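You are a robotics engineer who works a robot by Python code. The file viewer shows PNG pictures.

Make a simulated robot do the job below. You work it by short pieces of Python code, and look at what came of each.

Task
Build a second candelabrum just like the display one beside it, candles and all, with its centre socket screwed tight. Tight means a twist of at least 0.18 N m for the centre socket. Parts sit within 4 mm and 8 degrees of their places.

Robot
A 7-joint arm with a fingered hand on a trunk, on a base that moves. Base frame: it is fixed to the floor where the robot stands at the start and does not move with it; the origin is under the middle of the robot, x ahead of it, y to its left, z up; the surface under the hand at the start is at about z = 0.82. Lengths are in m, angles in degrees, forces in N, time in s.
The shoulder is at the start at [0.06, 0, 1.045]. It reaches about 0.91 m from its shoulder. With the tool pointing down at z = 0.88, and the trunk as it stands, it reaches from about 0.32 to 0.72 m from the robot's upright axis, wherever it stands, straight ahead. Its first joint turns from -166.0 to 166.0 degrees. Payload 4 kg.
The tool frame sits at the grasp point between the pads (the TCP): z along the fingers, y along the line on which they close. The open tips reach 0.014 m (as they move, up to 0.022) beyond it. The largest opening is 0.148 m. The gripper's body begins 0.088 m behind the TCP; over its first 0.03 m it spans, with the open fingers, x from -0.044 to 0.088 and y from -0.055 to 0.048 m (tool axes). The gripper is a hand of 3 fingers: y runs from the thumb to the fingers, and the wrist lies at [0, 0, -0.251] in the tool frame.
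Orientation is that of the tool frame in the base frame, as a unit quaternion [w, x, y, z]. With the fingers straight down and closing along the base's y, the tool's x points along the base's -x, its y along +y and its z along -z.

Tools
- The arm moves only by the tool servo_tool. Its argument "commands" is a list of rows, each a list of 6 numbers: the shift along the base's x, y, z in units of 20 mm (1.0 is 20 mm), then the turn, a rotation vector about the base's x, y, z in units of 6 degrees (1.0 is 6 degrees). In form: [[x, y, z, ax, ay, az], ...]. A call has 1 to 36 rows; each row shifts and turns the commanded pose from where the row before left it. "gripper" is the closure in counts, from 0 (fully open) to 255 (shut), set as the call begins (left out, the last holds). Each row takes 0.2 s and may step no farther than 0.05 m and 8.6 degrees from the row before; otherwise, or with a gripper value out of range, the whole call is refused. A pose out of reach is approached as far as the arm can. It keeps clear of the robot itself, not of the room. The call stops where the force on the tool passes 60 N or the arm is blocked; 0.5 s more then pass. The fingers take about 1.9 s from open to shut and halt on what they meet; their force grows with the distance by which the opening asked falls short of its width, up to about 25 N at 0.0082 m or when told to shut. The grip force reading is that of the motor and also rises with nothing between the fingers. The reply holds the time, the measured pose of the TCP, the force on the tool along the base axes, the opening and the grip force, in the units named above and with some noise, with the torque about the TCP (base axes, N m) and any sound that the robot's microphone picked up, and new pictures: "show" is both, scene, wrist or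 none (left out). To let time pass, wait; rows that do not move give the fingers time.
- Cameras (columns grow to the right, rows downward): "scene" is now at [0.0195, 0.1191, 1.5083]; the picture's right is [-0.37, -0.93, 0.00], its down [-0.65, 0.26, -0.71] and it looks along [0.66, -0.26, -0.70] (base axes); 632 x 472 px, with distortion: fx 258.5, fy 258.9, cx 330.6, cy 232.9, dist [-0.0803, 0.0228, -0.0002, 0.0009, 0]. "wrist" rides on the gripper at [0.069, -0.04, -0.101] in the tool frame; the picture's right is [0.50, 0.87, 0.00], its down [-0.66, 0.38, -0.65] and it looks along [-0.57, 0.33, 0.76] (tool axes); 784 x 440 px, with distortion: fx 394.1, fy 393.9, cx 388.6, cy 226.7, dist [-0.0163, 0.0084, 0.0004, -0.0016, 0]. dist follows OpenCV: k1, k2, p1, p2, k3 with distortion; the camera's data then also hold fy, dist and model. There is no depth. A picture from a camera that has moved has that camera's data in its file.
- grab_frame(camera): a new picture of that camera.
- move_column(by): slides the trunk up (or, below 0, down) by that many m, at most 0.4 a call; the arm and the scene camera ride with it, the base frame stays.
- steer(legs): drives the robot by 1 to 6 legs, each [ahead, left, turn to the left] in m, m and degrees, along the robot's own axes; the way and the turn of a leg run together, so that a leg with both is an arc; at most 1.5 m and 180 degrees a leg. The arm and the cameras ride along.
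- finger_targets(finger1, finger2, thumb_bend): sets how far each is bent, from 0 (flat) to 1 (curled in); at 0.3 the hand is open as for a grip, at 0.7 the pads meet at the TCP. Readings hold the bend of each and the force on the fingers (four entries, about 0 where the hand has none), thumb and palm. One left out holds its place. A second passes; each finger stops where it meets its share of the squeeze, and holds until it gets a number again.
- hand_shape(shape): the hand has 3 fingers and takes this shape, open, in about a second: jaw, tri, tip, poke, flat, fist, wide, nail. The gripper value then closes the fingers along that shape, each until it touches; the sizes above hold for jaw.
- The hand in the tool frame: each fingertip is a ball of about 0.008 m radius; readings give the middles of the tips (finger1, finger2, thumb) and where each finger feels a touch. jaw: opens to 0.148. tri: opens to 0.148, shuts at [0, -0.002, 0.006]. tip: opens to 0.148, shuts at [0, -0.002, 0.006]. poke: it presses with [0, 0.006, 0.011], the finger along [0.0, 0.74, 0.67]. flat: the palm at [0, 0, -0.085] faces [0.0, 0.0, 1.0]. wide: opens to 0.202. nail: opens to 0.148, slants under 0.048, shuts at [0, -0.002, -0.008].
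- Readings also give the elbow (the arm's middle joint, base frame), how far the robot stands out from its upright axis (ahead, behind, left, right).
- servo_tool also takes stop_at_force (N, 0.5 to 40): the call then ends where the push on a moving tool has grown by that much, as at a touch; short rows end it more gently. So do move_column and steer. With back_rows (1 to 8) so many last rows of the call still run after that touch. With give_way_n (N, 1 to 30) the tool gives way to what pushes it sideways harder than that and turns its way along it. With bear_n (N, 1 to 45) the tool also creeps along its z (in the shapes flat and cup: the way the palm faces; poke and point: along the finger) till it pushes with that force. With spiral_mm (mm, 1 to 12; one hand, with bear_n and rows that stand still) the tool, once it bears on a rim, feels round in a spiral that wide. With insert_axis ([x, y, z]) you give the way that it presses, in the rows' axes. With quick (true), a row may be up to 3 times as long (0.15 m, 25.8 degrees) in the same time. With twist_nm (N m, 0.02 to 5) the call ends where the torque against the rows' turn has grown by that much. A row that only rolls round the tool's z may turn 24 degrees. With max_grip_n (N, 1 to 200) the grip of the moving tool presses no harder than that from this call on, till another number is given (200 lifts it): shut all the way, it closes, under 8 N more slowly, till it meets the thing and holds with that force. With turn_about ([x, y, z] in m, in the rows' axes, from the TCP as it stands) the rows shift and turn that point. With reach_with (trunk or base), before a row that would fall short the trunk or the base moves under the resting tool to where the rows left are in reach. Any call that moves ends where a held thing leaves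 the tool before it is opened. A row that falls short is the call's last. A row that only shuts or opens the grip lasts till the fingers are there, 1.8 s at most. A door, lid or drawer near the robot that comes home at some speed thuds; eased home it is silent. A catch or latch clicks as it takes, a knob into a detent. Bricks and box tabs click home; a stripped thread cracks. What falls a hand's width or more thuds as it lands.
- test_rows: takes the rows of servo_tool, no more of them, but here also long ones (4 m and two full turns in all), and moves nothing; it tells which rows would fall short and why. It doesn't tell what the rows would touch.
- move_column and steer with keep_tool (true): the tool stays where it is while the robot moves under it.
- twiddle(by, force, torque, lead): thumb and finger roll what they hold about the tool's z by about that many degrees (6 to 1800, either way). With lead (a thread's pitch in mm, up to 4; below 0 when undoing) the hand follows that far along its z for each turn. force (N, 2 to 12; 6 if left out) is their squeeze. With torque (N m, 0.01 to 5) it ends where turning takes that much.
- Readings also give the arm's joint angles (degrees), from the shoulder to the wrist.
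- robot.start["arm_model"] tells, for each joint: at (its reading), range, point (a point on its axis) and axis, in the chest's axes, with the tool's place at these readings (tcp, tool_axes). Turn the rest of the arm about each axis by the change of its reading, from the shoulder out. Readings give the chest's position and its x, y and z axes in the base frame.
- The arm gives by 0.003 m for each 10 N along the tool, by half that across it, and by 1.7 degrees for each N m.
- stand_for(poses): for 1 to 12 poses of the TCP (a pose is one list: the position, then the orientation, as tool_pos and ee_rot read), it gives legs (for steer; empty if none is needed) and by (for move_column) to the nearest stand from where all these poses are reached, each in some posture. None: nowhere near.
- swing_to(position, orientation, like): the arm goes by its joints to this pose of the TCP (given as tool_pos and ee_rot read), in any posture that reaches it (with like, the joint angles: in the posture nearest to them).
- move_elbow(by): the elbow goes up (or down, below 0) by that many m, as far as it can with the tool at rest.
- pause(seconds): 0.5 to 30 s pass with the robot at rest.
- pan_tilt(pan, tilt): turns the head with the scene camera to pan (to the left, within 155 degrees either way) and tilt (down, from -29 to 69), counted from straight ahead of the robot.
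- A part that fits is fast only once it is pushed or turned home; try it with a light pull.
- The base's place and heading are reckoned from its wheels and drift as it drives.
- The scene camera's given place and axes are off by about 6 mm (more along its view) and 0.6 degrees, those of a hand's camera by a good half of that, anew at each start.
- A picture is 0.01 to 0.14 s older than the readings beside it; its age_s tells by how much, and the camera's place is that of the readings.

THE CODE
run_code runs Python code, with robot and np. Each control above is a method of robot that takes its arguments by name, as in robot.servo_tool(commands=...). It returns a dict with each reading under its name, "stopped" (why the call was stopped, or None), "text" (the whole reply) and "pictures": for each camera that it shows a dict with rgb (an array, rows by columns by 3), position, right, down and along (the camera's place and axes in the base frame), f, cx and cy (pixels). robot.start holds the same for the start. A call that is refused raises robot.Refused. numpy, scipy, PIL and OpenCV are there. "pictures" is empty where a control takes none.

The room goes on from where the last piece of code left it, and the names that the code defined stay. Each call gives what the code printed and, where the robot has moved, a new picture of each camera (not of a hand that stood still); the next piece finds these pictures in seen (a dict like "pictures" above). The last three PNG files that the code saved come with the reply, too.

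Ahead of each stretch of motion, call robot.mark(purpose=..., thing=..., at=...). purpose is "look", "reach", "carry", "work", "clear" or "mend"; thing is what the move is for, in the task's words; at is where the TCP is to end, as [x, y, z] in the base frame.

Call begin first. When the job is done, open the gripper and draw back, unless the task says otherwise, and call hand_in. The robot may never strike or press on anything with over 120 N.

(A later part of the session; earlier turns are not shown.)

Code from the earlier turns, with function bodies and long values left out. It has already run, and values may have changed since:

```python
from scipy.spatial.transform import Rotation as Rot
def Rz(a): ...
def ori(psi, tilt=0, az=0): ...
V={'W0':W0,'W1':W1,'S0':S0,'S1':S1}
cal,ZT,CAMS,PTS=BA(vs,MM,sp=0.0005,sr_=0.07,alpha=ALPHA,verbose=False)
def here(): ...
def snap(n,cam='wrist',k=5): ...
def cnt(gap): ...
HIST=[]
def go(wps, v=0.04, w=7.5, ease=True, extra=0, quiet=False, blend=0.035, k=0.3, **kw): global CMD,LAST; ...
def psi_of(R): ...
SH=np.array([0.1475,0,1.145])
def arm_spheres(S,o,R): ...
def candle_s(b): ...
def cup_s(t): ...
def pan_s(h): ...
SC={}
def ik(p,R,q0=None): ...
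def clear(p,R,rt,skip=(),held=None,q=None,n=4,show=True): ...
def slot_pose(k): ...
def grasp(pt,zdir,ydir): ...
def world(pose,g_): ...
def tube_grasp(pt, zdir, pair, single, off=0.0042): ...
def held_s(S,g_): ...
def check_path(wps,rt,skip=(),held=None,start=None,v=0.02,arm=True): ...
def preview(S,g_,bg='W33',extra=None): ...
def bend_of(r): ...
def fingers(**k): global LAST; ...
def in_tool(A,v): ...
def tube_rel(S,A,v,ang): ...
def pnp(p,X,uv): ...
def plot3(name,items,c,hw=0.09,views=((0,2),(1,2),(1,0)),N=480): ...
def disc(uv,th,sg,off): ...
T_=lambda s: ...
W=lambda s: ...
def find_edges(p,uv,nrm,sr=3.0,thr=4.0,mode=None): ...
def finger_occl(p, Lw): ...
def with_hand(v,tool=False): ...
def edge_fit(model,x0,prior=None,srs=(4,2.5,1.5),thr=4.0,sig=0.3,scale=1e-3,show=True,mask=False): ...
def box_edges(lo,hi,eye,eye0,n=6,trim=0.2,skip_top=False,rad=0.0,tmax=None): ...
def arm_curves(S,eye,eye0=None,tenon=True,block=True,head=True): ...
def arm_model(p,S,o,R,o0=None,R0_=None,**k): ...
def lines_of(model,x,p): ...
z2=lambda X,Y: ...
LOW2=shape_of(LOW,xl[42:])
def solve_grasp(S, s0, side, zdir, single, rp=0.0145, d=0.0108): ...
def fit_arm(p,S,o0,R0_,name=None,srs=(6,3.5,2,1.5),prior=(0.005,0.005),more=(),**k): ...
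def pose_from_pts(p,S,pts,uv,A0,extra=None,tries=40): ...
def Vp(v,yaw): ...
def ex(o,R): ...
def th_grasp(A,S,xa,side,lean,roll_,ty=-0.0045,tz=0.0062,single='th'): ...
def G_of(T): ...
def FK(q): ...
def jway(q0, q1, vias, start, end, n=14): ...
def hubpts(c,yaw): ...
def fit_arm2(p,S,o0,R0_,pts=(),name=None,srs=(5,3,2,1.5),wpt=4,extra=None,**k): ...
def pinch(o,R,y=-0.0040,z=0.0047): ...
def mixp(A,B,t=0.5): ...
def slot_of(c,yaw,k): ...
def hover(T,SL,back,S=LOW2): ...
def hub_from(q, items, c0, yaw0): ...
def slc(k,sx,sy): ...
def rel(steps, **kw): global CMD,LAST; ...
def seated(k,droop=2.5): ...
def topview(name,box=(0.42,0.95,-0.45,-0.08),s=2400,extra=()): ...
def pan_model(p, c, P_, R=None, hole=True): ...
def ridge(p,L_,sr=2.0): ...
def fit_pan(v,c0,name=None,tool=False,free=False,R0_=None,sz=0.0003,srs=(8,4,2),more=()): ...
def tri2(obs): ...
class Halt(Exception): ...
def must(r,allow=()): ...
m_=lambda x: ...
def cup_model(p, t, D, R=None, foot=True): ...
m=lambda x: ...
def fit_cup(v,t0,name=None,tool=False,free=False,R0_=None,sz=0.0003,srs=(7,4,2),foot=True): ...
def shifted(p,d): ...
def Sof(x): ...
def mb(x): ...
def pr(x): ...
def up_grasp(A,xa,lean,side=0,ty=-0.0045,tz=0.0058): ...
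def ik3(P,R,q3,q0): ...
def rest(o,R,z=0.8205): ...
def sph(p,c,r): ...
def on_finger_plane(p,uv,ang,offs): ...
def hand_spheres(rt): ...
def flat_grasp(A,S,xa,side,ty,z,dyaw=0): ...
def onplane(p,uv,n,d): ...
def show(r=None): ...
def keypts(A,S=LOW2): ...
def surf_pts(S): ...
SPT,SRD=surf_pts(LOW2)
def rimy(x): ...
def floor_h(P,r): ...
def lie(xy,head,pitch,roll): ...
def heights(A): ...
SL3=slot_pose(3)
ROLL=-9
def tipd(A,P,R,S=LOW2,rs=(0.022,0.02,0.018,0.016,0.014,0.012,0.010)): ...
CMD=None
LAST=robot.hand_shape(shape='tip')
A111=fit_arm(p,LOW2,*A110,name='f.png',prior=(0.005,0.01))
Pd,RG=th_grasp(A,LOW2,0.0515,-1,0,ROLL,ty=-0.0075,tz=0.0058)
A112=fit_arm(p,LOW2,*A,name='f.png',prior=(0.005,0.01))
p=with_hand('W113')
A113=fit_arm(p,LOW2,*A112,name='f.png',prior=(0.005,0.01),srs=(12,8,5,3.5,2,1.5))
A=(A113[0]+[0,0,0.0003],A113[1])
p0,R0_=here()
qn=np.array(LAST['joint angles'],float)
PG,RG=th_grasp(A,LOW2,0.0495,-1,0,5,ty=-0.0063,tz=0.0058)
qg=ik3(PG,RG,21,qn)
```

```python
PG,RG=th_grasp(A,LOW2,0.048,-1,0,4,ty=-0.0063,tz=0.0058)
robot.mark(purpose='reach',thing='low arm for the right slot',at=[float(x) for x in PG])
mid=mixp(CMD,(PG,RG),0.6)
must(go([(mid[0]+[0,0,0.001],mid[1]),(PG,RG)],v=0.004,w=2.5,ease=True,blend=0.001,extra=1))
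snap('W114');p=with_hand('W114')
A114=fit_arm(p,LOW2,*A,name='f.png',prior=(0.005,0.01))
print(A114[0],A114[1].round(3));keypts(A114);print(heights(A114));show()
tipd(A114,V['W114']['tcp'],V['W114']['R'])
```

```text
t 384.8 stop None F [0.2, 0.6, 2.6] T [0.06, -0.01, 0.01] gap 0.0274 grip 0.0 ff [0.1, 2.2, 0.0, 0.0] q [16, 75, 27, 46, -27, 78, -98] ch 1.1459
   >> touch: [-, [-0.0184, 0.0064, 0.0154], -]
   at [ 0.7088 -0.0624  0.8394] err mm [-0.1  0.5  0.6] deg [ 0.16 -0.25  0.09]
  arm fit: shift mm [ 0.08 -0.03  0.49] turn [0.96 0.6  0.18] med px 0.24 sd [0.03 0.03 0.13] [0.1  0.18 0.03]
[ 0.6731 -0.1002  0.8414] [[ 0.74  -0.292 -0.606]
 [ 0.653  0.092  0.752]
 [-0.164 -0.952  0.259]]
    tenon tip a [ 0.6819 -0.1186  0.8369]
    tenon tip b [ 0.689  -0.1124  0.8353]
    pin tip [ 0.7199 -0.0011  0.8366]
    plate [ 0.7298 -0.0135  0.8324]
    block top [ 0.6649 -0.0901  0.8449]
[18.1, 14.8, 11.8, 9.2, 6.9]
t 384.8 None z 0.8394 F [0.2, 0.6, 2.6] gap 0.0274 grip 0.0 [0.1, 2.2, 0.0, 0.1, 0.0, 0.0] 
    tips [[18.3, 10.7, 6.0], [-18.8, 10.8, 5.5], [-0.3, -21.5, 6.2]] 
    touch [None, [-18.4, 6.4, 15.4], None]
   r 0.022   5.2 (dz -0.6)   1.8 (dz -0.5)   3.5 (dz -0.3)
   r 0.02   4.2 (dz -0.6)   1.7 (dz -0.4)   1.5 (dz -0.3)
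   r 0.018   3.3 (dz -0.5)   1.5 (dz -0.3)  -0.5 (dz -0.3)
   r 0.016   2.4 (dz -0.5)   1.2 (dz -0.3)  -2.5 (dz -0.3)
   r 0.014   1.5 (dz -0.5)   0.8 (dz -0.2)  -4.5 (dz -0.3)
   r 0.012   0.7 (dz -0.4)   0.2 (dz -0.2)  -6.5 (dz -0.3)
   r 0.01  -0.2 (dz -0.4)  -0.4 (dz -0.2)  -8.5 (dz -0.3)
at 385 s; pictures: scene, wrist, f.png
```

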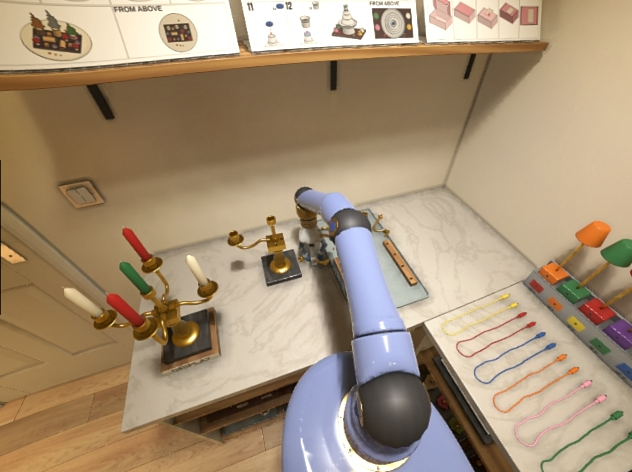

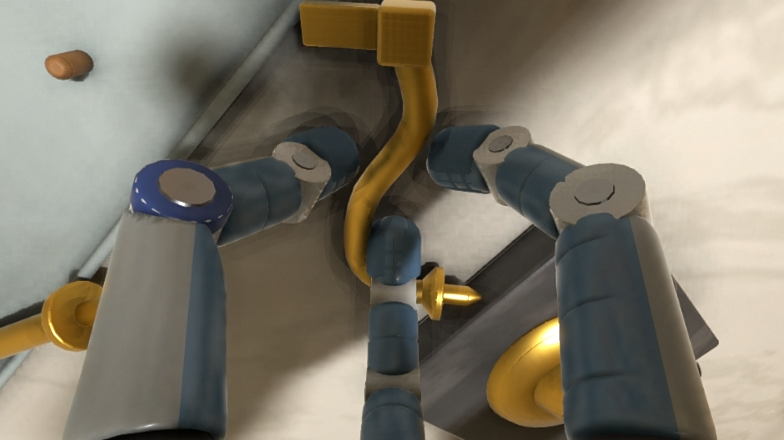

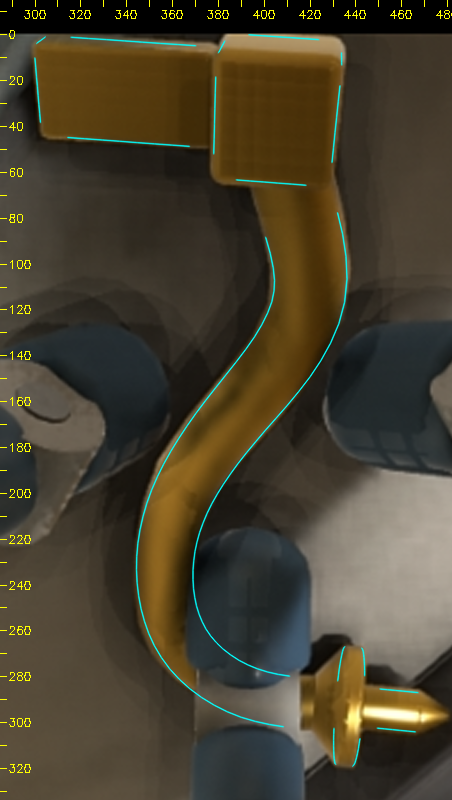

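```python
R=V['W114']['R']
d=R@[0,-0.0011,0.0003]
LAST=robot.servo_tool(commands=[[float(x) for x in np.r_[d/0.02,0,0,0]]]+[[0.]*6]*4,gripper=255,max_grip_n=6);show()
CMD=(CMD[0]+d,CMD[1])
LAST=robot.servo_tool(commands=[[0.]*6]);show()
snap('W115');p=with_hand('W115')
A115=fit_arm(p,LOW2,*A114,name='f.png',prior=(0.005,0.01))
print(A115[0],A115[1].round(3));print(heights(A115))
tube_rel(LOW2,A115,'W115',-90)
```

```text
t 386.3 None z 0.8393 F [0.6, 0.0, 0.5] gap 0.0064 grip 5.2 [0.0, 0.0, 0.0, 0.0, 3.5, 0.0] 
    tips [[7.4, 3.6, 6.1], [-6.0, 3.8, 6.2], [0.2, -15.8, 6.0]] 
    touch [None, None, [-0.3, -9.9, 8.3]]
t 386.6 None z 0.8393 F [0.9, 0.7, 1.7] gap 0.0068 grip 4.7 [0.1, 0.0, 0.0, 0.0, 5.0, 0.1] 
    tips [[7.4, 3.6, 6.1], [-6.2, 4.0, 5.9], [0.3, -14.5, 5.4]] 
    touch [None, None, [-0.7, -10.0, 9.3]]
  arm fit: shift mm [ -4.57   3.12 -13.52] turn [  1.33 -10.88  -5.58] med px 0.25 sd [0.04 0.06 0.26] [0.17 0.24 0.05]
[ 0.6685 -0.097   0.8279] [[ 0.816 -0.097 -0.571]
 [ 0.579  0.134  0.805]
 [-0.001 -0.986  0.165]]
[8.9, 7.8, 6.9, 6.3, 6.2]
   tube at [  6.8 -13.5   8.3]
   tube at [ 7.1 -0.2 10.9]
   tube at [ 5.1 13.3 13.4]
at 387 s; pictures: scene, wrist, f.png
```

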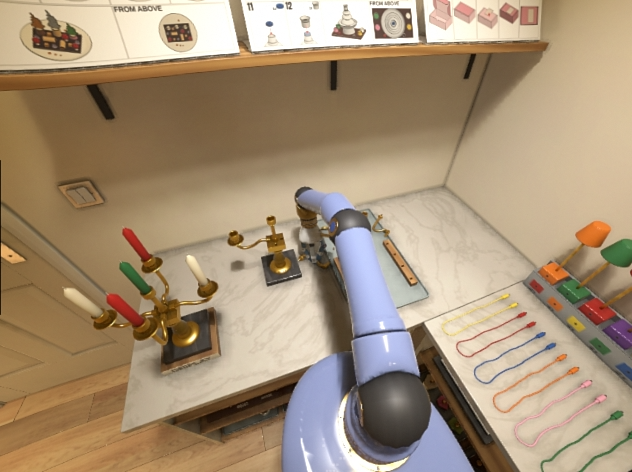

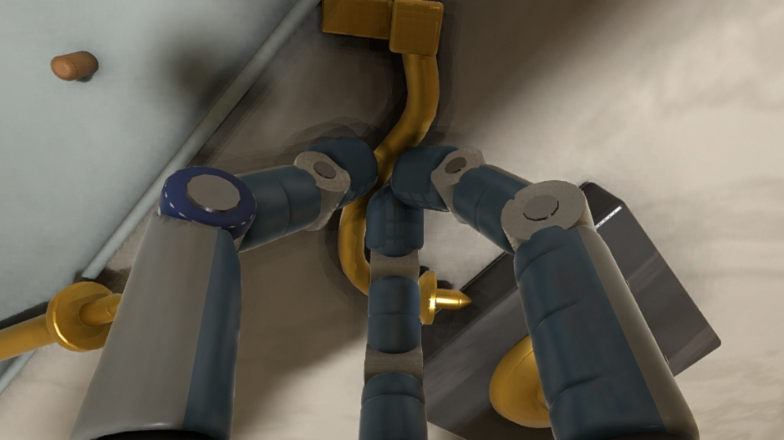

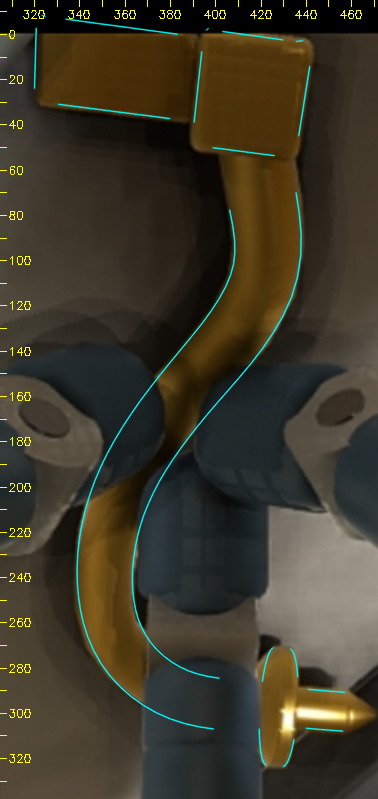

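```python
snap('W116');p=with_hand('W116')
A116=fit_arm(p,LOW2,*A115,name=None,prior=(0.005,0.01));print(A116[0],heights(A116))
A=rest(*A116) if False else (A116[0]-[0,0,0.0009],A116[1]);keypts(A)
SC['low2']=arm_spheres(LOW2,*A)
print(SC['blue2'][-6:])
for dx in (0,0.015,0.025):
  for xa in (0.028,0.032,0.036):
    Ad=(A[0]+[dx,-0.08*dx,0],A[1])
    P,R=flat_grasp(Ad,LOW2,xa,-1,-0.0055,0.8355);print(dx,xa,P,psi_of(R));res=clear(P,R,0.0215,skip=('low2',),show=False);print('    ',[(a,b,round(d*1e3,1)) for d,a,b in res if b!='floor'][:4],'reach %.3f'%np.linalg.norm(P-0.251*R[:,2]-SH))
    if dx==0: tipd(Ad,P,R,rs=(0.0215,0.017,0.014,0.011))
```

```text
arm fit: shift mm [-0.07  0.52 -1.41] turn [ 0.33 -0.49 -0.26] med px 0.21 sd [0.03 0.06 0.22] [0.18 0.24 0.04]
[ 0.6684 -0.0965  0.8265] [7.8, 6.8, 6.0, 5.6, 5.5]
    tenon tip a [ 0.6761 -0.1157  0.8221]
    tenon tip b [ 0.684  -0.1102  0.8222]
    pin tip [ 0.7248 -0.0029  0.8338]
    plate [ 0.7341 -0.0161  0.8311]
    block top [ 0.6608 -0.0857  0.8278]
[[ 0.6253 -0.1488  0.926   0.0102]
 [ 0.6253 -0.1488  0.93    0.0102]
 [ 0.6253 -0.1488  0.937   0.003 ]
 [ 0.6253 -0.1488  0.9417  0.003 ]
 [ 0.6253 -0.1488  0.9463  0.003 ]
 [ 0.6253 -0.1488  0.951   0.003 ]]
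0 0.028 [ 0.6837 -0.0668  0.8355] 17.3
     [('cam', 'blue2', np.float64(-7.4)), ('th', 'rim', np.float64(14.4)), ('thtip', 'rim', np.float64(20.0)), ('f2', 'base', np.float64(29.6))] reach 0.544
   r 0.0215   8.3 (dz  1.8)   7.6 (dz  2.9)   5.2 (dz  2.0)
   r 0.017   4.6 (dz  1.7)   4.4 (dz  2.6)   0.8 (dz  1.9)
   r 0.014   2.2 (dz  1.7)   2.3 (dz  2.5)  -2.2 (dz  1.9)
   r 0.011  -0.1 (dz  1.7)   0.3 (dz  2.3)  -5.1 (dz  1.9)
0 0.032 [ 0.6886 -0.0656  0.8355] 9.4
     [('cam', 'blue2', np.float64(1.0)), ('th', 'rim', np.float64(14.7)), ('thtip', 'rim', np.float64(20.7)), ('th', 'block', np.float64(30.1))] reach 0.548
   r 0.0215   7.7 (dz  1.7)   6.2 (dz  3.5)   5.0 (dz  2.2)
   r 0.017   4.1 (dz  1.7)   3.7 (dz  3.2)   0.5 (dz  2.2)
   r 0.014   1.9 (dz  1.7)   1.9 (dz  3.0)  -2.4 (dz  2.2)
   r 0.011  -0.2 (dz  1.7)   0.2 (dz  2.8)  -5.3 (dz  2.1)
0 0.036 [ 0.6935 -0.0649  0.8355] 5.4
     [('cam', 'blue2', np.float64(5.8)), ('th', 'rim', np.float64(15.2)), ('thtip', 'rim', np.float64(21.3)), ('th', 'block', np.float64(31.3))] reach 0.553
   r 0.0215   6.8 (dz  1.7)   4.8 (dz  4.0)   4.8 (dz  2.5)
   r 0.017   3.6 (dz  1.8)   2.9 (dz  3.6)   0.3 (dz  2.5)
   r 0.014   1.5 (dz  1.8)   1.5 (dz  3.4)  -2.6 (dz  2.5)
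   r 0.011  -0.3 (dz  1.9)   0.0 (dz  3.2)  -5.4 (dz  2.5)
0.015 0.028 [ 0.6987 -0.068   0.8355] 17.3
     [('cam', 'blue2', np.float64(-3.9)), ('th', 'rim', np.float64(14.0)), ('thtip', 'rim', np.float64(19.5)), ('f2', 'base', np.float64(29.9))] reach 0.558
0.015 0.032 [ 0.7036 -0.0668  0.8355] 9.4
     [('cam', 'blue2', np.float64(1.9)), ('th', 'rim', np.float64(14.3)), ('thtip', 'rim', np.float64(20.2)), ('f2', 'base', np.float64(32.2))] reach 0.563
0.015 0.036 [ 0.7085 -0.0661  0.8355] 5.4
     [('cam', 'blue2', np.float64(6.8)), ('th', 'rim', np.float64(14.8)), ('thtip', 'rim', np.float64(20.8)), ('f2', 'base', np.float64(33.3))] reach 0.568
0.025 0.028 [ 0.7087 -0.0688  0.8355] 17.3
     [('cam', 'blue2', np.float64(2.2)), ('th', 'rim', np.float64(13.7)), ('thtip', 'rim', np.float64(19.2)), ('f2', 'base', np.float64(30.2))] reach 0.568
0.025 0.032 [ 0.7136 -0.0676  0.8355] 9.4
     [('cam', 'blue2', np.float64(6.0)), ('th', 'rim', np.float64(14.1)), ('thtip', 'rim', np.float64(19.9)), ('f2', 'base', np.float64(32.4))] reach 0.573
0.025 0.036 [ 0.7185 -0.0669  0.8355] 5.4
     [('cam', 'blue2', np.float64(10.6)), ('th', 'rim', np.float64(14.6)), ('thtip', 'rim', np.float64(20.5)), ('f2', 'base', np.float64(33.5))] reach 0.578
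at 387 s; pictures: none, as the robot has not moved
```

```python
A=(A116[0]-[0,0,0.0003],A116[1]);SC['low2']=arm_spheres(LOW2,*A)
CMD=None;p0,R0_=here()
P3,R3=flat_grasp(A,LOW2,0.032,-1,-0.0062,0.8362)
P2,R2=flat_grasp(A,LOW2,0.040,-1,-0.0068,0.8385);R2=mixp((p0,R0_),(P3,R3),0.6)[1]
P1=p0+R0_@[0,0.0005,-0.0005];
for P,R in ((p0,R0_),mixp((p0,R0_),(P2,R2)),(P2,R2),mixp((P2,R2),(P3,R3)),(P3,R3)):
    tipd(A,P,R,rs=(0.022,));print('       h',[round(float((P+R@Rz(th)@[0.022,0,0.006])[2]-0.8205)*1e3,1) for th in (30,150,-90)])
robot.mark(purpose='mend',thing='fallen low arm: pinch it near the block',at=[float(x) for x in P3])
LAST=robot.servo_tool(commands=[[0.]*6],gripper=cnt(0.028),max_grip_n=12);show()
must(go([(P2,R2),(P3,R3)],v=0.005,w=3,blend=0.004))
r=rel([([0,0,-0.0015],1)],stop_at_force=2.5)
snap('W117');p=with_hand('W117')
A117=fit_arm(p,LOW2,*A,name='f.png',prior=(0.005,0.01))
print(A117[0],heights(A117));show()
tipd(A117,V['W117']['tcp'],V['W117']['R'],rs=(0.0215,0.017,0.014,0.011))
```

```text
r 0.022   6.4 (dz  9.8)   4.0 (dz  0.6)   4.6 (dz  5.8)
       h [18.2, 8.4, 11.0]
   r 0.022   6.2 (dz  7.6)   6.1 (dz  2.4)   4.2 (dz  5.4)
       h [16.2, 9.4, 11.2]
   r 0.022   6.9 (dz  5.7)   7.7 (dz  4.2)   4.1 (dz  5.0)
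       h [14.3, 10.3, 11.5]
   r 0.022   7.4 (dz  3.6)   7.7 (dz  4.1)   4.4 (dz  3.7)
       h [12.0, 10.0, 10.6]
   r 0.022   8.7 (dz  1.8)   7.2 (dz  3.6)   4.8 (dz  2.3)
       h [9.7, 9.7, 9.7]
t 387.8 None z 0.8395 F [-0.3, -0.9, 1.5] gap 0.0288 grip 0.1 [0.0, 1.3, 0.1, 0.0, 0.0, 0.1] 
    tips [[19.1, 11.8, 6.2], [-18.4, 10.6, 5.0], [-0.3, -21.9, 6.1]] 
    touch [None, [-18.9, 5.9, 13.8], None]
t 389.6 stop None F [0.6, 0.7, 1.0] T [0.03, -0.02, 0.0] gap 0.029 grip 0.0 ff [0.0, 1.3, 0.0, 0.0] q [22, 59, 25, 81, -30, 46, -86] ch 1.1458
   >> touch: [-, [-0.0189, 0.0087, 0.0149], -]
   at [ 0.689  -0.0652  0.8351] err mm [ 0.4 -0.4 -1.1] deg [-0.05  0.12  0.07]
t 390.5 stop stopped in row 1: the force on the tool changed by as much as was asked; the commanded pose now lies on the row's line, as far along as the tool got F [0.0, 0.2, 2.2] T [0.0, -0.06, 0.0] gap 0.0283 grip 0.0 ff [0.1, 1.5, 0.0, 0.0] q [22, 59, 25, 80, -30, 46, -86] ch 1.1458
   >> touch: [-, [-0.0182, 0.0082, 0.0151], -]
   >> stopped in row 1: the force on the tool changed by as much as was asked; the commanded pose now lies on the row's line, as far along as the tool got
   at [ 0.6896 -0.0652  0.8349] moved mm [ 0.6  0.  -0.1] asked [ 0.   0.  -1.5]
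  arm fit: shift mm [ 1.05 -0.95 -0.96] turn [0.31 0.4  0.17] med px 0.23 sd [0.06 0.03 0.15] [0.11 0.15 0.04]
[ 0.6695 -0.0975  0.8252] [6.5, 5.5, 4.6, 4.1, 4.0]
t 390.5 stopped in row 1: the force on the tool changed by as much as was asked; the commanded pose now lies on the row's line, as far along as the tool got z 0.8343 F [0.0, 0.2, 2.2] gap 0.0283 grip 0.0 [0.1, 1.5, 0.1, 0.0, 0.0, 0.0] 
    tips [[19.1, 11.8, 6.2], [-18.4, 10.9, 6.1], [-0.3, -21.9, 6.1]] 
    touch [None, [-18.2, 8.2, 15.1], None]
   r 0.0215   8.7 (dz  1.5)   7.4 (dz  3.4)   3.7 (dz  2.0)
   r 0.017   5.2 (dz  1.5)   4.9 (dz  3.0)  -0.7 (dz  2.0)
   r 0.014   3.0 (dz  1.5)   3.1 (dz  2.8)  -3.7 (dz  2.0)
   r 0.011   1.0 (dz  1.6)   1.3 (dz  2.6)  -6.5 (dz  2.0)
at 391 s; pictures: scene, wrist, f.png
```

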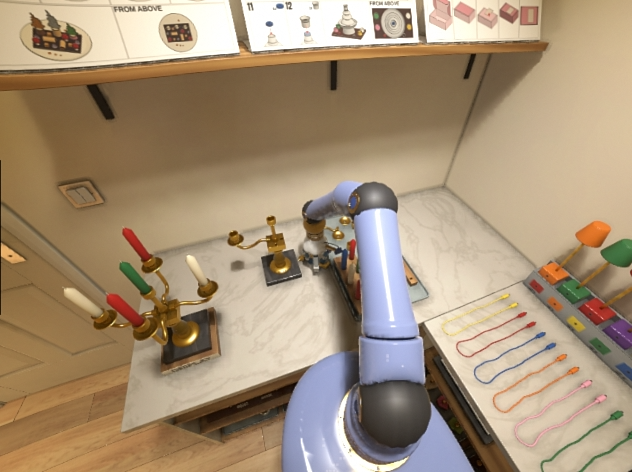

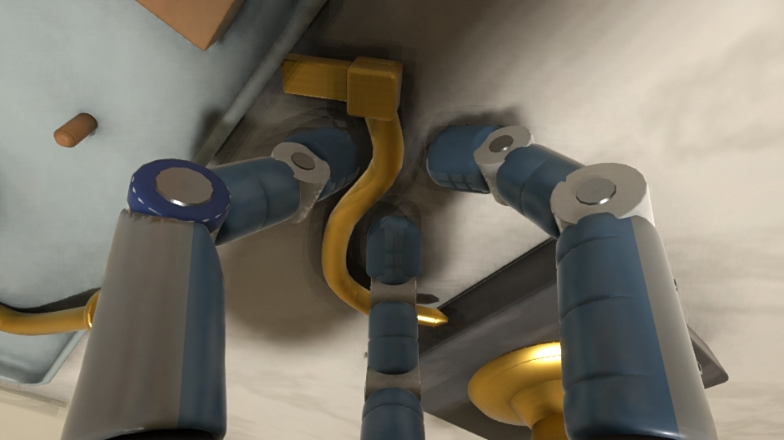

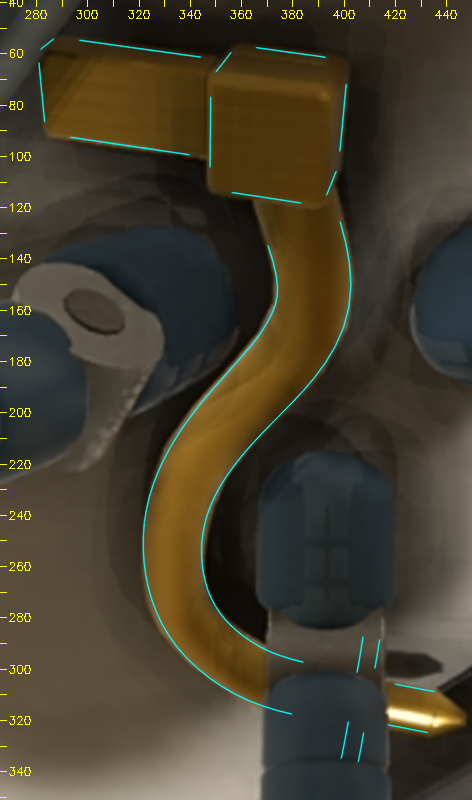

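```python
A=(A117[0]+[-0.0007,0.0015,0.0011],A117[1]);keypts(A)
CMD=None;p0,R0_=here()
piv=A[0]+A[1]@[LOW2['L'],0,LOW2['H']-0.001];piv[2]=0.8312
xh=A[1][:,0]*[1,1,0];xh/=np.linalg.norm(xh);axp=np.cross([0,0,1.],xh)
def tipup(X,ang,sh):
    Q=Rot.from_rotvec(axp*np.radians(ang)).as_matrix();return piv+Q@(X[0]-piv)+sh,Q@X[1]
sh=np.array([0.003,-0.0135,0])
for ang,s_ in ((11.5,0*sh),(11.5,sh),(8.3,sh)):
    B=tipup(A,ang,s_);keypts(B);Hh=tipup((p0,R0_),ang,s_);clear(*Hh,0.016,skip=('low2',),n=4)
W=[tipup((p0,R0_),11.5,0.1*sh),tipup((p0,R0_),11.5,sh),tipup((p0,R0_),8.6,sh)]
robot.mark(purpose='mend',thing='fallen low arm: prop its tenon on the tray rim',at=[float(x) for x in W[-1][0]])
LAST=robot.servo_tool(commands=[[0.]*6]*4,gripper=255,max_grip_n=10);show()
must(go(W[:1],v=0.005,w=4))
show()
snap('W118');p=with_hand('W118')
A118=fit_arm(p,LOW2,*tipup(A,11.5,0.1*sh),name='f.png',prior=(0.005,0.01),srs=(12,8,5,3.5,2,1.5));keypts(A118)
tube_rel(LOW2,A118,'W118',-90)
```

```text
tenon tip a [ 0.6765 -0.1151  0.8227]
    tenon tip b [ 0.6843 -0.1096  0.8228]
    pin tip [ 0.7249 -0.0022  0.8347]
    plate [ 0.7343 -0.0154  0.8318]
    block top [ 0.6612 -0.0852  0.8286]
    tenon tip a [ 0.6768 -0.1149  0.8438]
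    tenon tip b [ 0.6845 -0.1095  0.8419]
    pin tip [ 0.7255 -0.0018  0.8346]
    plate [ 0.7344 -0.0153  0.8318]
    block top [ 0.6624 -0.0843  0.8486]
   reach 0.589  f2tip/floor 9.3 f2/floor 12.3 thtip/floor 13.9 f1tip/floor 14.4
    tenon tip a [ 0.6798 -0.1284  0.8438]
    tenon tip b [ 0.6875 -0.123   0.8419]
    pin tip [ 0.7285 -0.0153  0.8346]
    plate [ 0.7374 -0.0288  0.8318]
    block top [ 0.6654 -0.0978  0.8486]
   reach 0.593  f2tip/floor 9.3 f2/floor 12.3 thtip/floor 13.9 f1tip/floor 14.4
    tenon tip a [ 0.6794 -0.1287  0.8379]
    tenon tip b [ 0.6872 -0.1232  0.8366]
    pin tip [ 0.7283 -0.0154  0.8346]
    plate [ 0.7373 -0.0288  0.8318]
    block top [ 0.6647 -0.0983  0.8431]
   reach 0.582  f2tip/floor 6.5 cam/blue2 9.3 f2/floor 9.9 thtip/floor 9.9
t 392.4 None z 0.8343 F [-0.8, 0.8, 0.3] gap 0.0131 grip 9.5 [8.4, 0.0, 0.0, 0.0, 7.8, 0.0] 
    tips [[5.6, 3.7, 3.7], [-6.4, 5.3, 3.4], [-0.1, -16.3, 5.5]] 
    touch [[2.4, 0.7, 4.1], None, [1.2, -10.3, 6.8]]
t 393.9 stop stopped in row 4: the held thing left the tool; the commanded pose is now the measured one F [0.1, 0.8, -0.2] T [-0.05, 0.0, -0.02] gap 0.0016 grip 0.2 ff [0.1, 0.0, 0.0, 0.0] q [16, 63, 23, 69, -30, 61, -86] ch 1.1458
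   >> stopped in row 4: the held thing left the tool; the commanded pose is now the measured one
   at [ 0.6917 -0.0643  0.8471] err mm [ 0.1  1.  -0.8] deg [ 1.16 -1.54 -0.09]
Traceback (most recent call last):
  File "code222", line 14, in <module>
    must(go(W[:1],v=0.005,w=4))
    ~~~~^^^^^^^^^^^^^^^^^^^^^^^
  File "code143", line 4, in must
    if r['stopped'] and not any(a in r['stopped'] for a in allow): raise Halt(r['stopped'])
                                                                   ^^^^^^^^^^^^^^^^^^^^^^^^
Halt: stopped in row 4: the held thing left the tool; the commanded pose is now the measured one
at 394 s; pictures: scene, wrist
```

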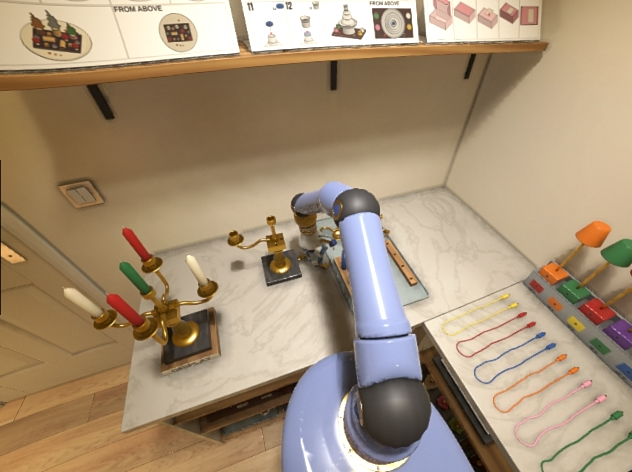

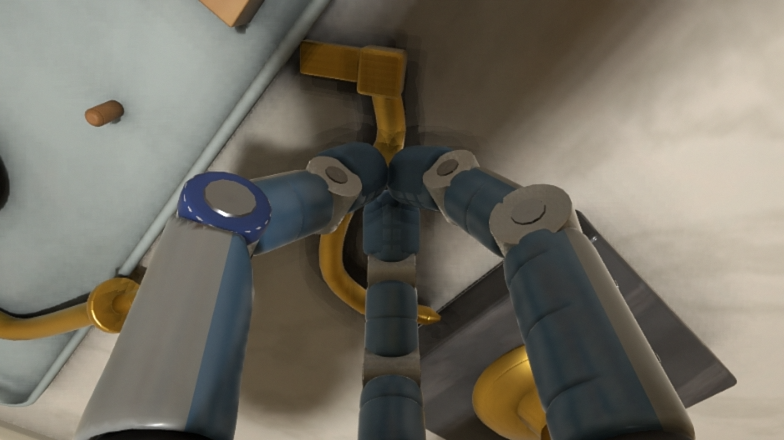

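```python
snap('W119');p=with_hand('W119')
A119=fit_arm(p,LOW2,*A,name='f.png',prior=(0.005,0.01),srs=(12,8,5,3.5,2,1.5));keypts(A119);print(heights(A119),A119[1].round(3))
def settle(A,S=LOW2):
    # slide along the view ray till the arm lies on the counter, as it must
    return A
print(HIST[-1]['r']['text'][-300:])
```

```text
arm fit: shift mm [-0.63 -0.5  -2.16] turn [-1.21 -1.2  -3.36] med px 0.25 sd [0.04 0.03 0.26] [0.37 0.37 0.06]
    tenon tip a [ 0.6748 -0.1161  0.8211]
    tenon tip b [ 0.6829 -0.1111  0.8212]
    pin tip [ 0.7295 -0.006   0.8318]
    plate [ 0.7381 -0.0197  0.8294]
    block top [ 0.6611 -0.0852  0.8261]
[5.4, 4.6, 3.9, 3.6, 3.6] [[ 0.849 -0.066 -0.525]
 [ 0.529  0.129  0.839]
 [ 0.012 -0.989  0.144]]
.0024, -0.3]
stands out: [0.69, 0.323, 0.312, 0.261]
chest position: [0.0872, -0.0002, 1.1458]
chest axes: [[1.0, 0.0007, -0.0003], [-0.0007, 1.0, -0.0002], [0.0003, 0.0002, 1.0]]
head pan, tilt: [-21.8, 44.7]
stopped in row 4: the held thing left the tool; the commanded pose is now the measured one
at 394 s; pictures: f.png
```

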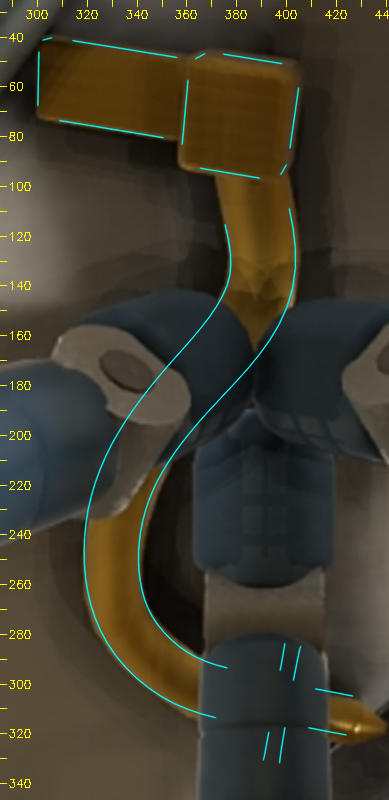

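```python
def onfloor(Af,v,S=LOW2):
    c=CAMS[v]['position'];m=Af[0]+Af[1]@[0.04,0,0.005];z=((Af[0]+SPT@Af[1].T)[:,2]-SRD);dz=0.8205-np.percentile(z,1)
    d=(m-c)/(m-c)[2]*dz;print('   lifted',(d*1e3).round(1));return Af[0]+d,Af[1]
A=onfloor(A119,'W119');print(heights(A));SC['low2']=arm_spheres(LOW2,*A)
P3,R3=flat_grasp(A,LOW2,0.027,-1,-0.002,0.8353);print(psi_of(R3))
R3=ori(10,0,0)
tipd(A,P3,R3,rs=(0.021,0.017,0.014,0.012));clear(P3,R3,0.021,skip=('low2',),n=8)
cam=P3+R3@[0.069,-0.04,-0.101];b=np.array([0.6253,-0.1488]);print('blue2 in tool',(Rz(30)@R3.T@(np.r_[b,0.94]-P3)).round(4))
pp,Rp=V['W117']['tcp'],V['W117']['R'];print('before',(Rz(30)@Rp.T@(np.r_[b,0.94]-pp)).round(4))
```

```text
lifted [-0.8 -0.5  2.1]
[7.4, 6.7, 6.0, 5.6, 5.6]
16.9
   r 0.021   6.1 (dz  1.2)   2.3 (dz  2.0)   6.8 (dz  1.5)
   r 0.017   2.5 (dz  1.1)  -0.3 (dz  1.8)   3.8 (dz  1.2)
   r 0.014  -0.1 (dz  1.1)  -2.2 (dz  1.7)   1.2 (dz  1.0)
   r 0.012  -1.8 (dz  1.1)  -3.5 (dz  1.6)  -0.8 (dz  1.1)
   reach 0.544  cam/blue2 -4.1 f1tip/floor -0.2 f2tip/floor -0.2 thtip/floor -0.2 f1/floor 4.0 f2/floor 4.0 th/floor 5.2 th/rim 9.3
blue2 in tool [ 0.0944 -0.0213 -0.1047]
before [ 0.1032 -0.0233 -0.1048]
at 394 s; pictures: none, as the robot has not moved
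```

```python
P3,_=flat_grasp(A,LOW2,0.0275,-1,-0.003,0.8353);R3=ori(7.5,0,0)
tipd(A,P3,R3,rs=(0.021,0.017,0.014,0.012));print('blue2 in tool',(Rz(30)@R3.T@(np.r_[b,0.94]-P3)).round(4))
CMD=None;p0,R0_=here()
Pm,Rm=P3+[0.001,0.001,0.011],mixp((p0,R0_),(P3,R3),0.8)[1]
check_path([(Pm,Rm),(P3,R3)],0.021,skip=('low2',),arm=False)
robot.mark(purpose='mend',thing='fallen low arm: pinch it near the block',at=[float(x) for x in P3])
must(go([(Pm,Rm)],v=0.005,w=3,gripper=cnt(0.027),max_grip_n=12))
r=go([(P3-[0,0,0.0012],R3)],v=0.004,w=2,ease=False,stop_at_force=3)
snap('W120');p=with_hand('W120')
A120=fit_arm(p,LOW2,*A,name='f.png',prior=(0.005,0.01));print(heights(A120));show()
Af=onfloor(A120,'W120');tipd(Af,V['W120']['tcp'],V['W120']['R'],rs=(0.021,0.017,0.014,0.012))
```

```text
r 0.021   7.1 (dz  1.1)   2.7 (dz  2.1)   5.7 (dz  1.4)
   r 0.017   3.5 (dz  1.1)   0.3 (dz  1.9)   2.8 (dz  1.2)
   r 0.014   0.9 (dz  1.1)  -1.6 (dz  1.7)   0.1 (dz  1.1)
   r 0.012  -0.7 (dz  1.1)  -2.8 (dz  1.6)  -1.8 (dz  1.1)
blue2 in tool [ 0.0943 -0.0261 -0.1047]
   path rows 3 max reach 0.569 cam/blue2 -0.2@2 f2tip/floor -0.2@2 thtip/floor -0.2@2 f1tip/floor -0.2@2 f2/floor 4.0@2 f1/floor 4.0@2 
t 395.0 stop None F [0.1, 0.7, 0.0] T [0.04, 0.0, -0.01] gap 0.0257 grip 0.1 ff [0.0, 0.0, 0.0, 0.0] q [22, 58, 24, 80, -29, 49, -85] ch 1.1458
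   at [ 0.6851 -0.0694  0.8465] err mm [-0.2  0.3  0.2] deg [0.17 0.44 0.27]
t 396.6 stop stopped in row 4: the force on the tool changed by as much as was asked; the commanded pose now lies on the row's line, as far along as the tool got F [-0.8, -0.1, 0.5] T [-0.01, -0.04, 0.01] gap 0.026 grip 0.1 ff [0.8, 0.5, 0.0, 0.1] q [23, 59, 24, 82, -30, 45, -85] ch 1.1458
   >> touch: [[0.0161, 0.0129, 0.0151], [-0.0175, 0.006, 0.0114], -]
   >> stopped in row 4: the force on the tool changed by as much as was asked; the commanded pose now lies on the row's line, as far along as the tool got
   at [ 0.6841 -0.072   0.8359] err mm [-0.1 -1.3  1.8] deg [-0.34  0.14  0.01]
  arm fit: shift mm [ 0.63  0.62 -0.58] turn [1.01 0.7  0.26] med px 0.30 sd [0.07 0.04 0.17] [0.13 0.17 0.04]
[7.0, 6.1, 5.3, 4.9, 4.9]
t 396.6 stopped in row 4: the force on the tool changed by as much as was asked; the commanded pose now lies on the row's line, as far along as the tool got z 0.8366 F [-0.8, -0.1, 0.5] gap 0.026 grip 0.1 [0.8, 0.5, 0.0, 0.1, 0.0, 0.1] 
    tips [[19.2, 11.8, 6.3], [-17.5, 10.6, 5.9], [0.7, -20.7, 7.0]] 
    touch [[16.1, 12.9, 15.1], [-17.5, 6.0, 11.4], None]
   lifted [-0.6 -0.4  0.9]
   r 0.021   6.0 (dz  1.2)   1.1 (dz  2.3)   6.6 (dz  1.7)
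   r 0.017   2.4 (dz  1.2)  -1.3 (dz  2.0)   3.7 (dz  1.4)
   r 0.014  -0.2 (dz  1.1)  -3.2 (dz  1.9)   1.4 (dz  1.1)
   r 0.012  -1.9 (dz  1.1)  -4.4 (dz  1.7)  -0.4 (dz  1.1)
at 397 s; pictures: scene, wrist, f.png
```

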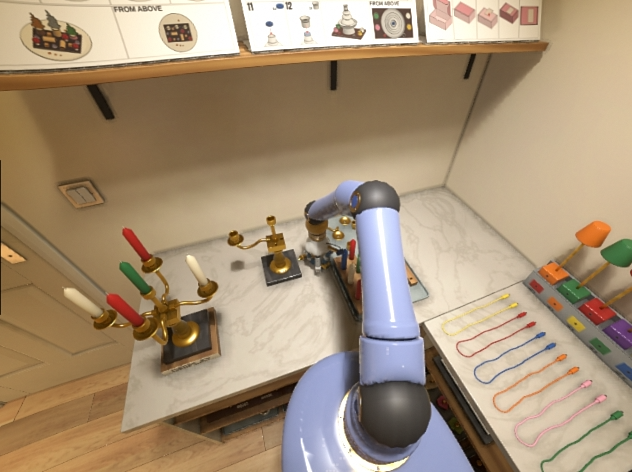

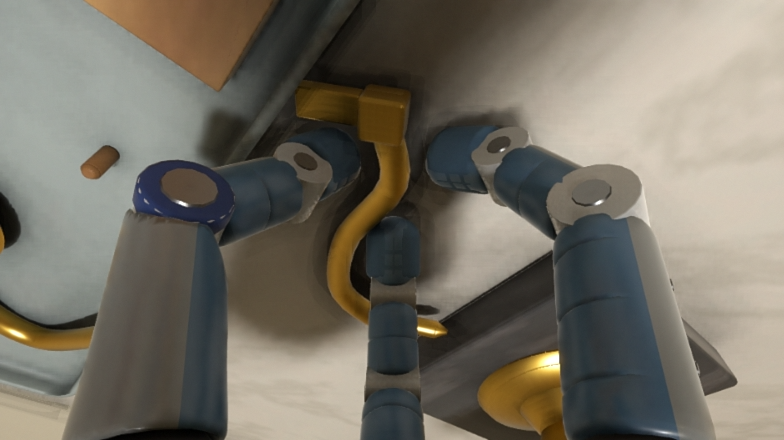

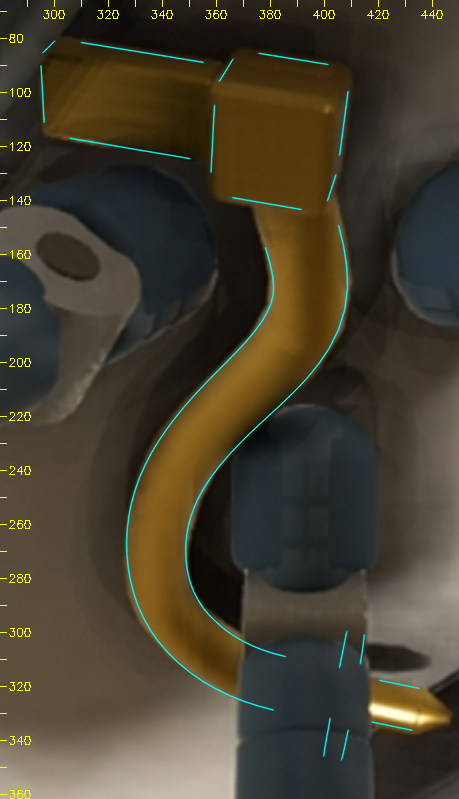

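```python
R=V['W120']['R'];d=R@[0,0.002,0]
LAST=robot.servo_tool(commands=[[float(x) for x in np.r_[d/0.02,0,0,0]]]+[[0.]*6]*2,bear_n=4);show();must(LAST)
LAST=robot.servo_tool(commands=[[0.]*6]*5,gripper=255,max_grip_n=8,bear_n=4);show()
CMD=None
snap('W121');p=with_hand('W121')
A121=fit_arm(p,LOW2,*A120,name='f.png',prior=(0.005,0.01),srs=(12,8,5,3.5,2,1.5));print(heights(A121))
Af=onfloor(A121,'W121');keypts(Af);tube_rel(LOW2,Af,'W121',-90);print(V['W121']['tcp'])
```

```text
t 397.6 None z 0.8349 F [-0.1, -0.1, 3.4] gap 0.0272 grip 0.1 [0.6, 0.5, 0.1, 0.1, 2.0, 0.1] 
    tips [[19.2, 11.8, 6.3], [-18.3, 9.8, 5.8], [0.7, -20.7, 7.0]] 
    touch [[17.0, 11.6, 14.8], [-15.5, 12.7, 14.9], [0.1, -22.5, 14.9]]
t 399.1 None z 0.8344 F [-0.7, -0.4, 2.3] gap 0.0133 grip 7.9 [5.1, 4.9, 0.0, 0.0, 9.1, 0.1] 
    tips [[6.8, 6.7, 3.4], [-7.2, 6.2, 3.4], [0.0, -13.7, 5.6]] 
    touch [[5.2, 2.2, 5.5], [-6.3, 2.8, 6.0], [0.2, -9.6, 6.5]]
  arm fit: shift mm [-1.25  2.07 -0.67] turn [-0.78 -0.95 -1.13] med px 0.28 sd [0.07 0.03 0.17] [0.16 0.17 0.04]
[6.4, 5.7, 5.1, 4.7, 4.8]
   lifted [-0.9 -0.5  1.3]
    tenon tip a [ 0.6723 -0.1146  0.8232]
    tenon tip b [ 0.6805 -0.1096  0.8233]
    pin tip [ 0.7286 -0.0053  0.8345]
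    plate [ 0.737  -0.0192  0.8322]
    block top [ 0.659  -0.0835  0.8282]
   tube at [  3.1 -13.7   7.2]
   tube at [1.8 0.  6.5]
   tube at [ 8.7 13.6  7. ]
[ 0.684  -0.0691  0.8348]
at 399 s; pictures: scene, wrist, f.png
```

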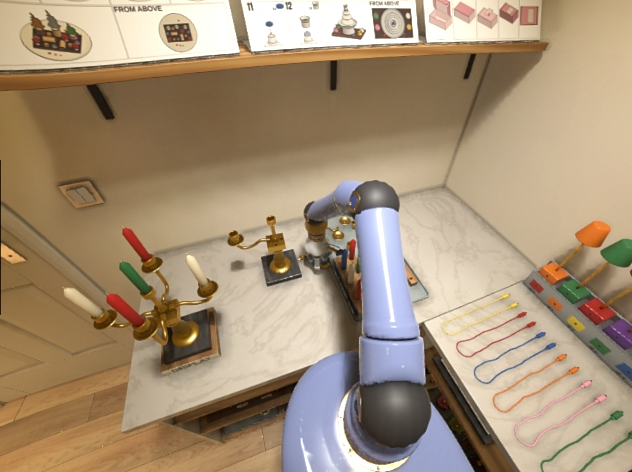

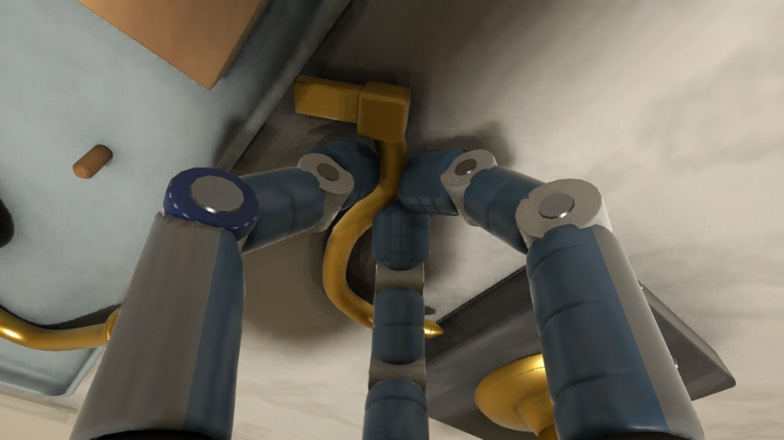

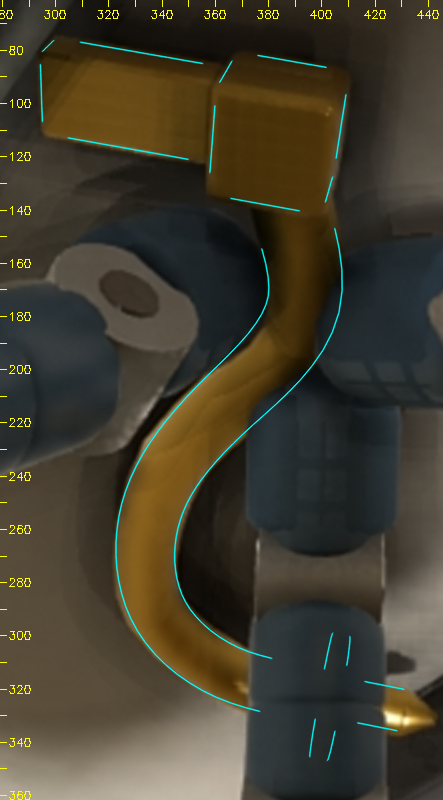

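```python
LAST=robot.servo_tool(commands=[[0.]*6]*3,gripper=cnt(0.019),max_grip_n=6,bear_n=4);show();must(LAST)
LAST=robot.servo_tool(commands=[[0.]*6]*5,gripper=255,max_grip_n=6,bear_n=4);show()
CMD=None
snap('W122');p=with_hand('W122')
A122=fit_arm(p,LOW2,*A121,name='f.png',prior=(0.005,0.01),srs=(12,8,5,3.5,2,1.5));print(heights(A122))
Af=onfloor(A122,'W122');keypts(Af);tube_rel(LOW2,Af,'W122',-90);print(V['W122']['tcp'])
```

```text
t 400.6 None z 0.8334 F [0.2, 0.4, 1.8] gap 0.0198 grip 0.1 [0.2, 0.1, 0.0, 0.0, 1.9, 0.0] 
    tips [[9.7, 8.4, 4.2], [-9.1, 8.9, 2.4], [0.7, -17.0, 5.5]] 
    touch [None, None, [-0.9, -18.0, 13.5]]
t 402.2 None z 0.8347 F [1.9, 2.6, 1.7] gap 0.0104 grip 6.1 [4.8, 6.9, 0.0, 0.1, 6.2, 0.0] 
    tips [[7.3, 4.7, 6.1], [-4.5, 6.0, 4.4], [-0.7, -16.4, 6.0]] 
    touch [[4.3, 1.7, 5.6], [-2.9, 2.4, 6.5], [-0.3, -9.5, 6.1]]
  arm fit: shift mm [-0.48 -2.11 -1.36] turn [-1.19 -1.23 -0.33] med px 0.32 sd [0.08 0.04 0.21] [0.29 0.25 0.04]
[5.0, 4.5, 4.2, 4.0, 4.3]
   lifted [-1.7 -1.1  2.6]
    tenon tip a [ 0.6708 -0.1173  0.8237]
    tenon tip b [ 0.6791 -0.1124  0.8239]
    pin tip [ 0.7276 -0.0081  0.834 ]
    plate [ 0.7359 -0.0221  0.8321]
    block top [ 0.6577 -0.086   0.8277]
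   tube at [  5.7 -13.5   6.9]
   tube at [ 4.  -0.   6.4]
   tube at [ 9.2 13.4  6.8]
[ 0.6838 -0.0694  0.8346]
at 402 s; pictures: scene, wrist, f.png
```

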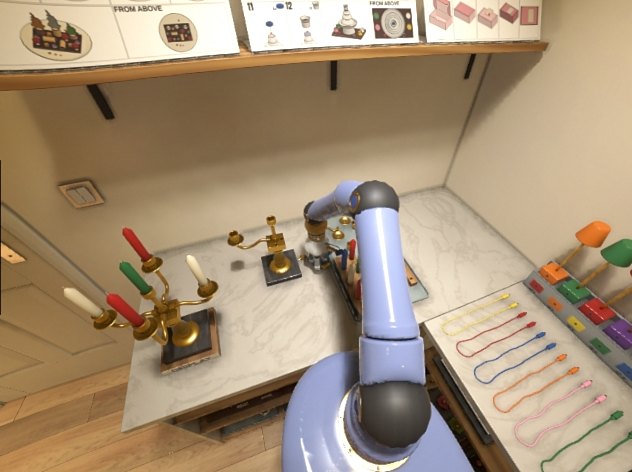

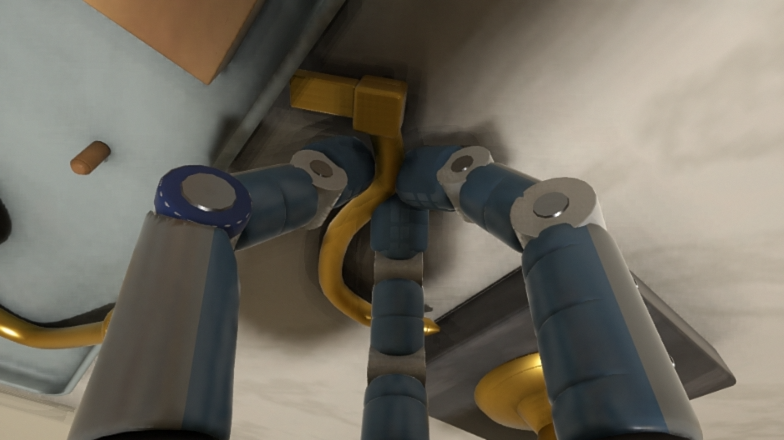

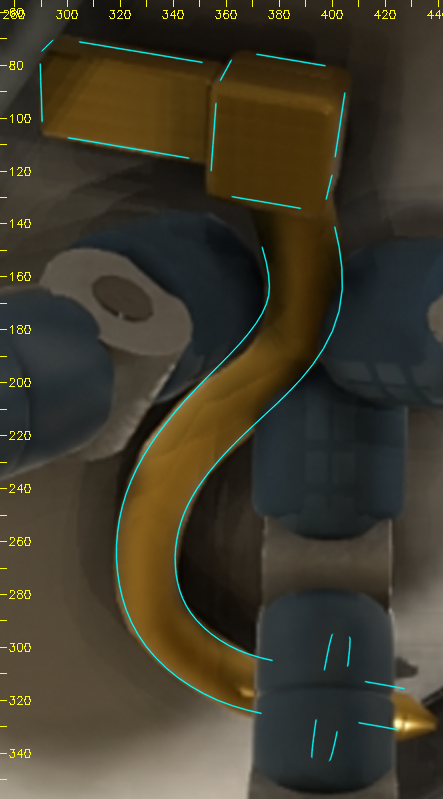

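```python
A=Af;CMD=None;p0,R0_=here()
piv=A[0]+A[1]@[LOW2['L'],0,LOW2['H']-0.001];piv[2]=0.8312
xh=A[1][:,0]*[1,1,0];xh/=np.linalg.norm(xh);axp=np.cross([0,0,1.],xh)
s0=np.array([0.001,0.003,0])
W=[tipup((p0,R0_),0.8,s0),tipup((p0,R0_),11.,s0)]
keypts(tipup(A,11.,s0))
robot.mark(purpose='mend',thing='fallen low arm: prop its tenon on the tray rim',at=[float(x) for x in W[-1][0]+[0,-0.014,-0.003]])
r=go(W,v=0.005,w=4,blend=0.001)
show()
snap('W123');p=with_hand('W123')
A123=fit_arm(p,LOW2,*tipup(A,11.,s0),name='f.png',prior=(0.005,0.01),srs=(12,8,5,3.5,2,1.5));keypts(A123);print(A123[1].round(3))
tube_rel(LOW2,A123,'W123',-90)
```

```text
    tenon tip a [ 0.6723 -0.114   0.8438]
    tenon tip b [ 0.6804 -0.1092  0.8422]
    pin tip [ 0.729  -0.0048  0.834 ]
    plate [ 0.7371 -0.019   0.8321]
    block top [ 0.6597 -0.0824  0.8469]
t 403.8 stop None F [-0.6, 1.1, -0.2] T [0.02, 0.02, 0.0] gap 0.01 grip 6.1 ff [0.0, 5.9, 5.4, 0.0] q [16, 63, 22, 69, -30, 63, -84] ch 1.1458
   >> touch: [-, [-0.0011, 0.002, 0.006], [-0.0007, -0.0109, 0.0065]]
   at [ 0.6848 -0.0653  0.8468] err mm [-1.6  0.1 -0.8] deg [ 0.02  0.31 -0.15]
t 403.8 None z 0.8466 F [-0.6, 1.1, -0.2] gap 0.01 grip 6.1 [0.0, 5.9, 0.0, 0.0, 5.4, 0.0] 
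    tips [[7.3, 4.7, 6.1], [-4.7, 5.2, 4.9], [-0.7, -16.4, 6.0]] 
    touch [None, [-1.1, 2.0, 6.0], [-0.7, -10.9, 6.5]]
  arm fit: shift mm [-2.23  1.15 -4.29] turn [ 6.11  4.06 -3.56] med px 0.22 sd [0.04 0.02 0.17] [0.21 0.16 0.06]
    tenon tip a [ 0.6686 -0.1129  0.837 ]
    tenon tip b [ 0.6769 -0.1084  0.8353]
    pin tip [ 0.7316 -0.0068  0.8344]
    plate [ 0.7386 -0.0211  0.8305]
    block top [ 0.6584 -0.0811  0.8443]
[[ 0.866 -0.265 -0.425]
 [ 0.469  0.134  0.873]
 [-0.174 -0.955  0.24 ]]
   tube at [  5.7 -13.6  10. ]
   tube at [3.8 0.  8.5]
   tube at [ 9.6 13.6  9. ]
at 404 s; pictures: scene, wrist, f.png
```

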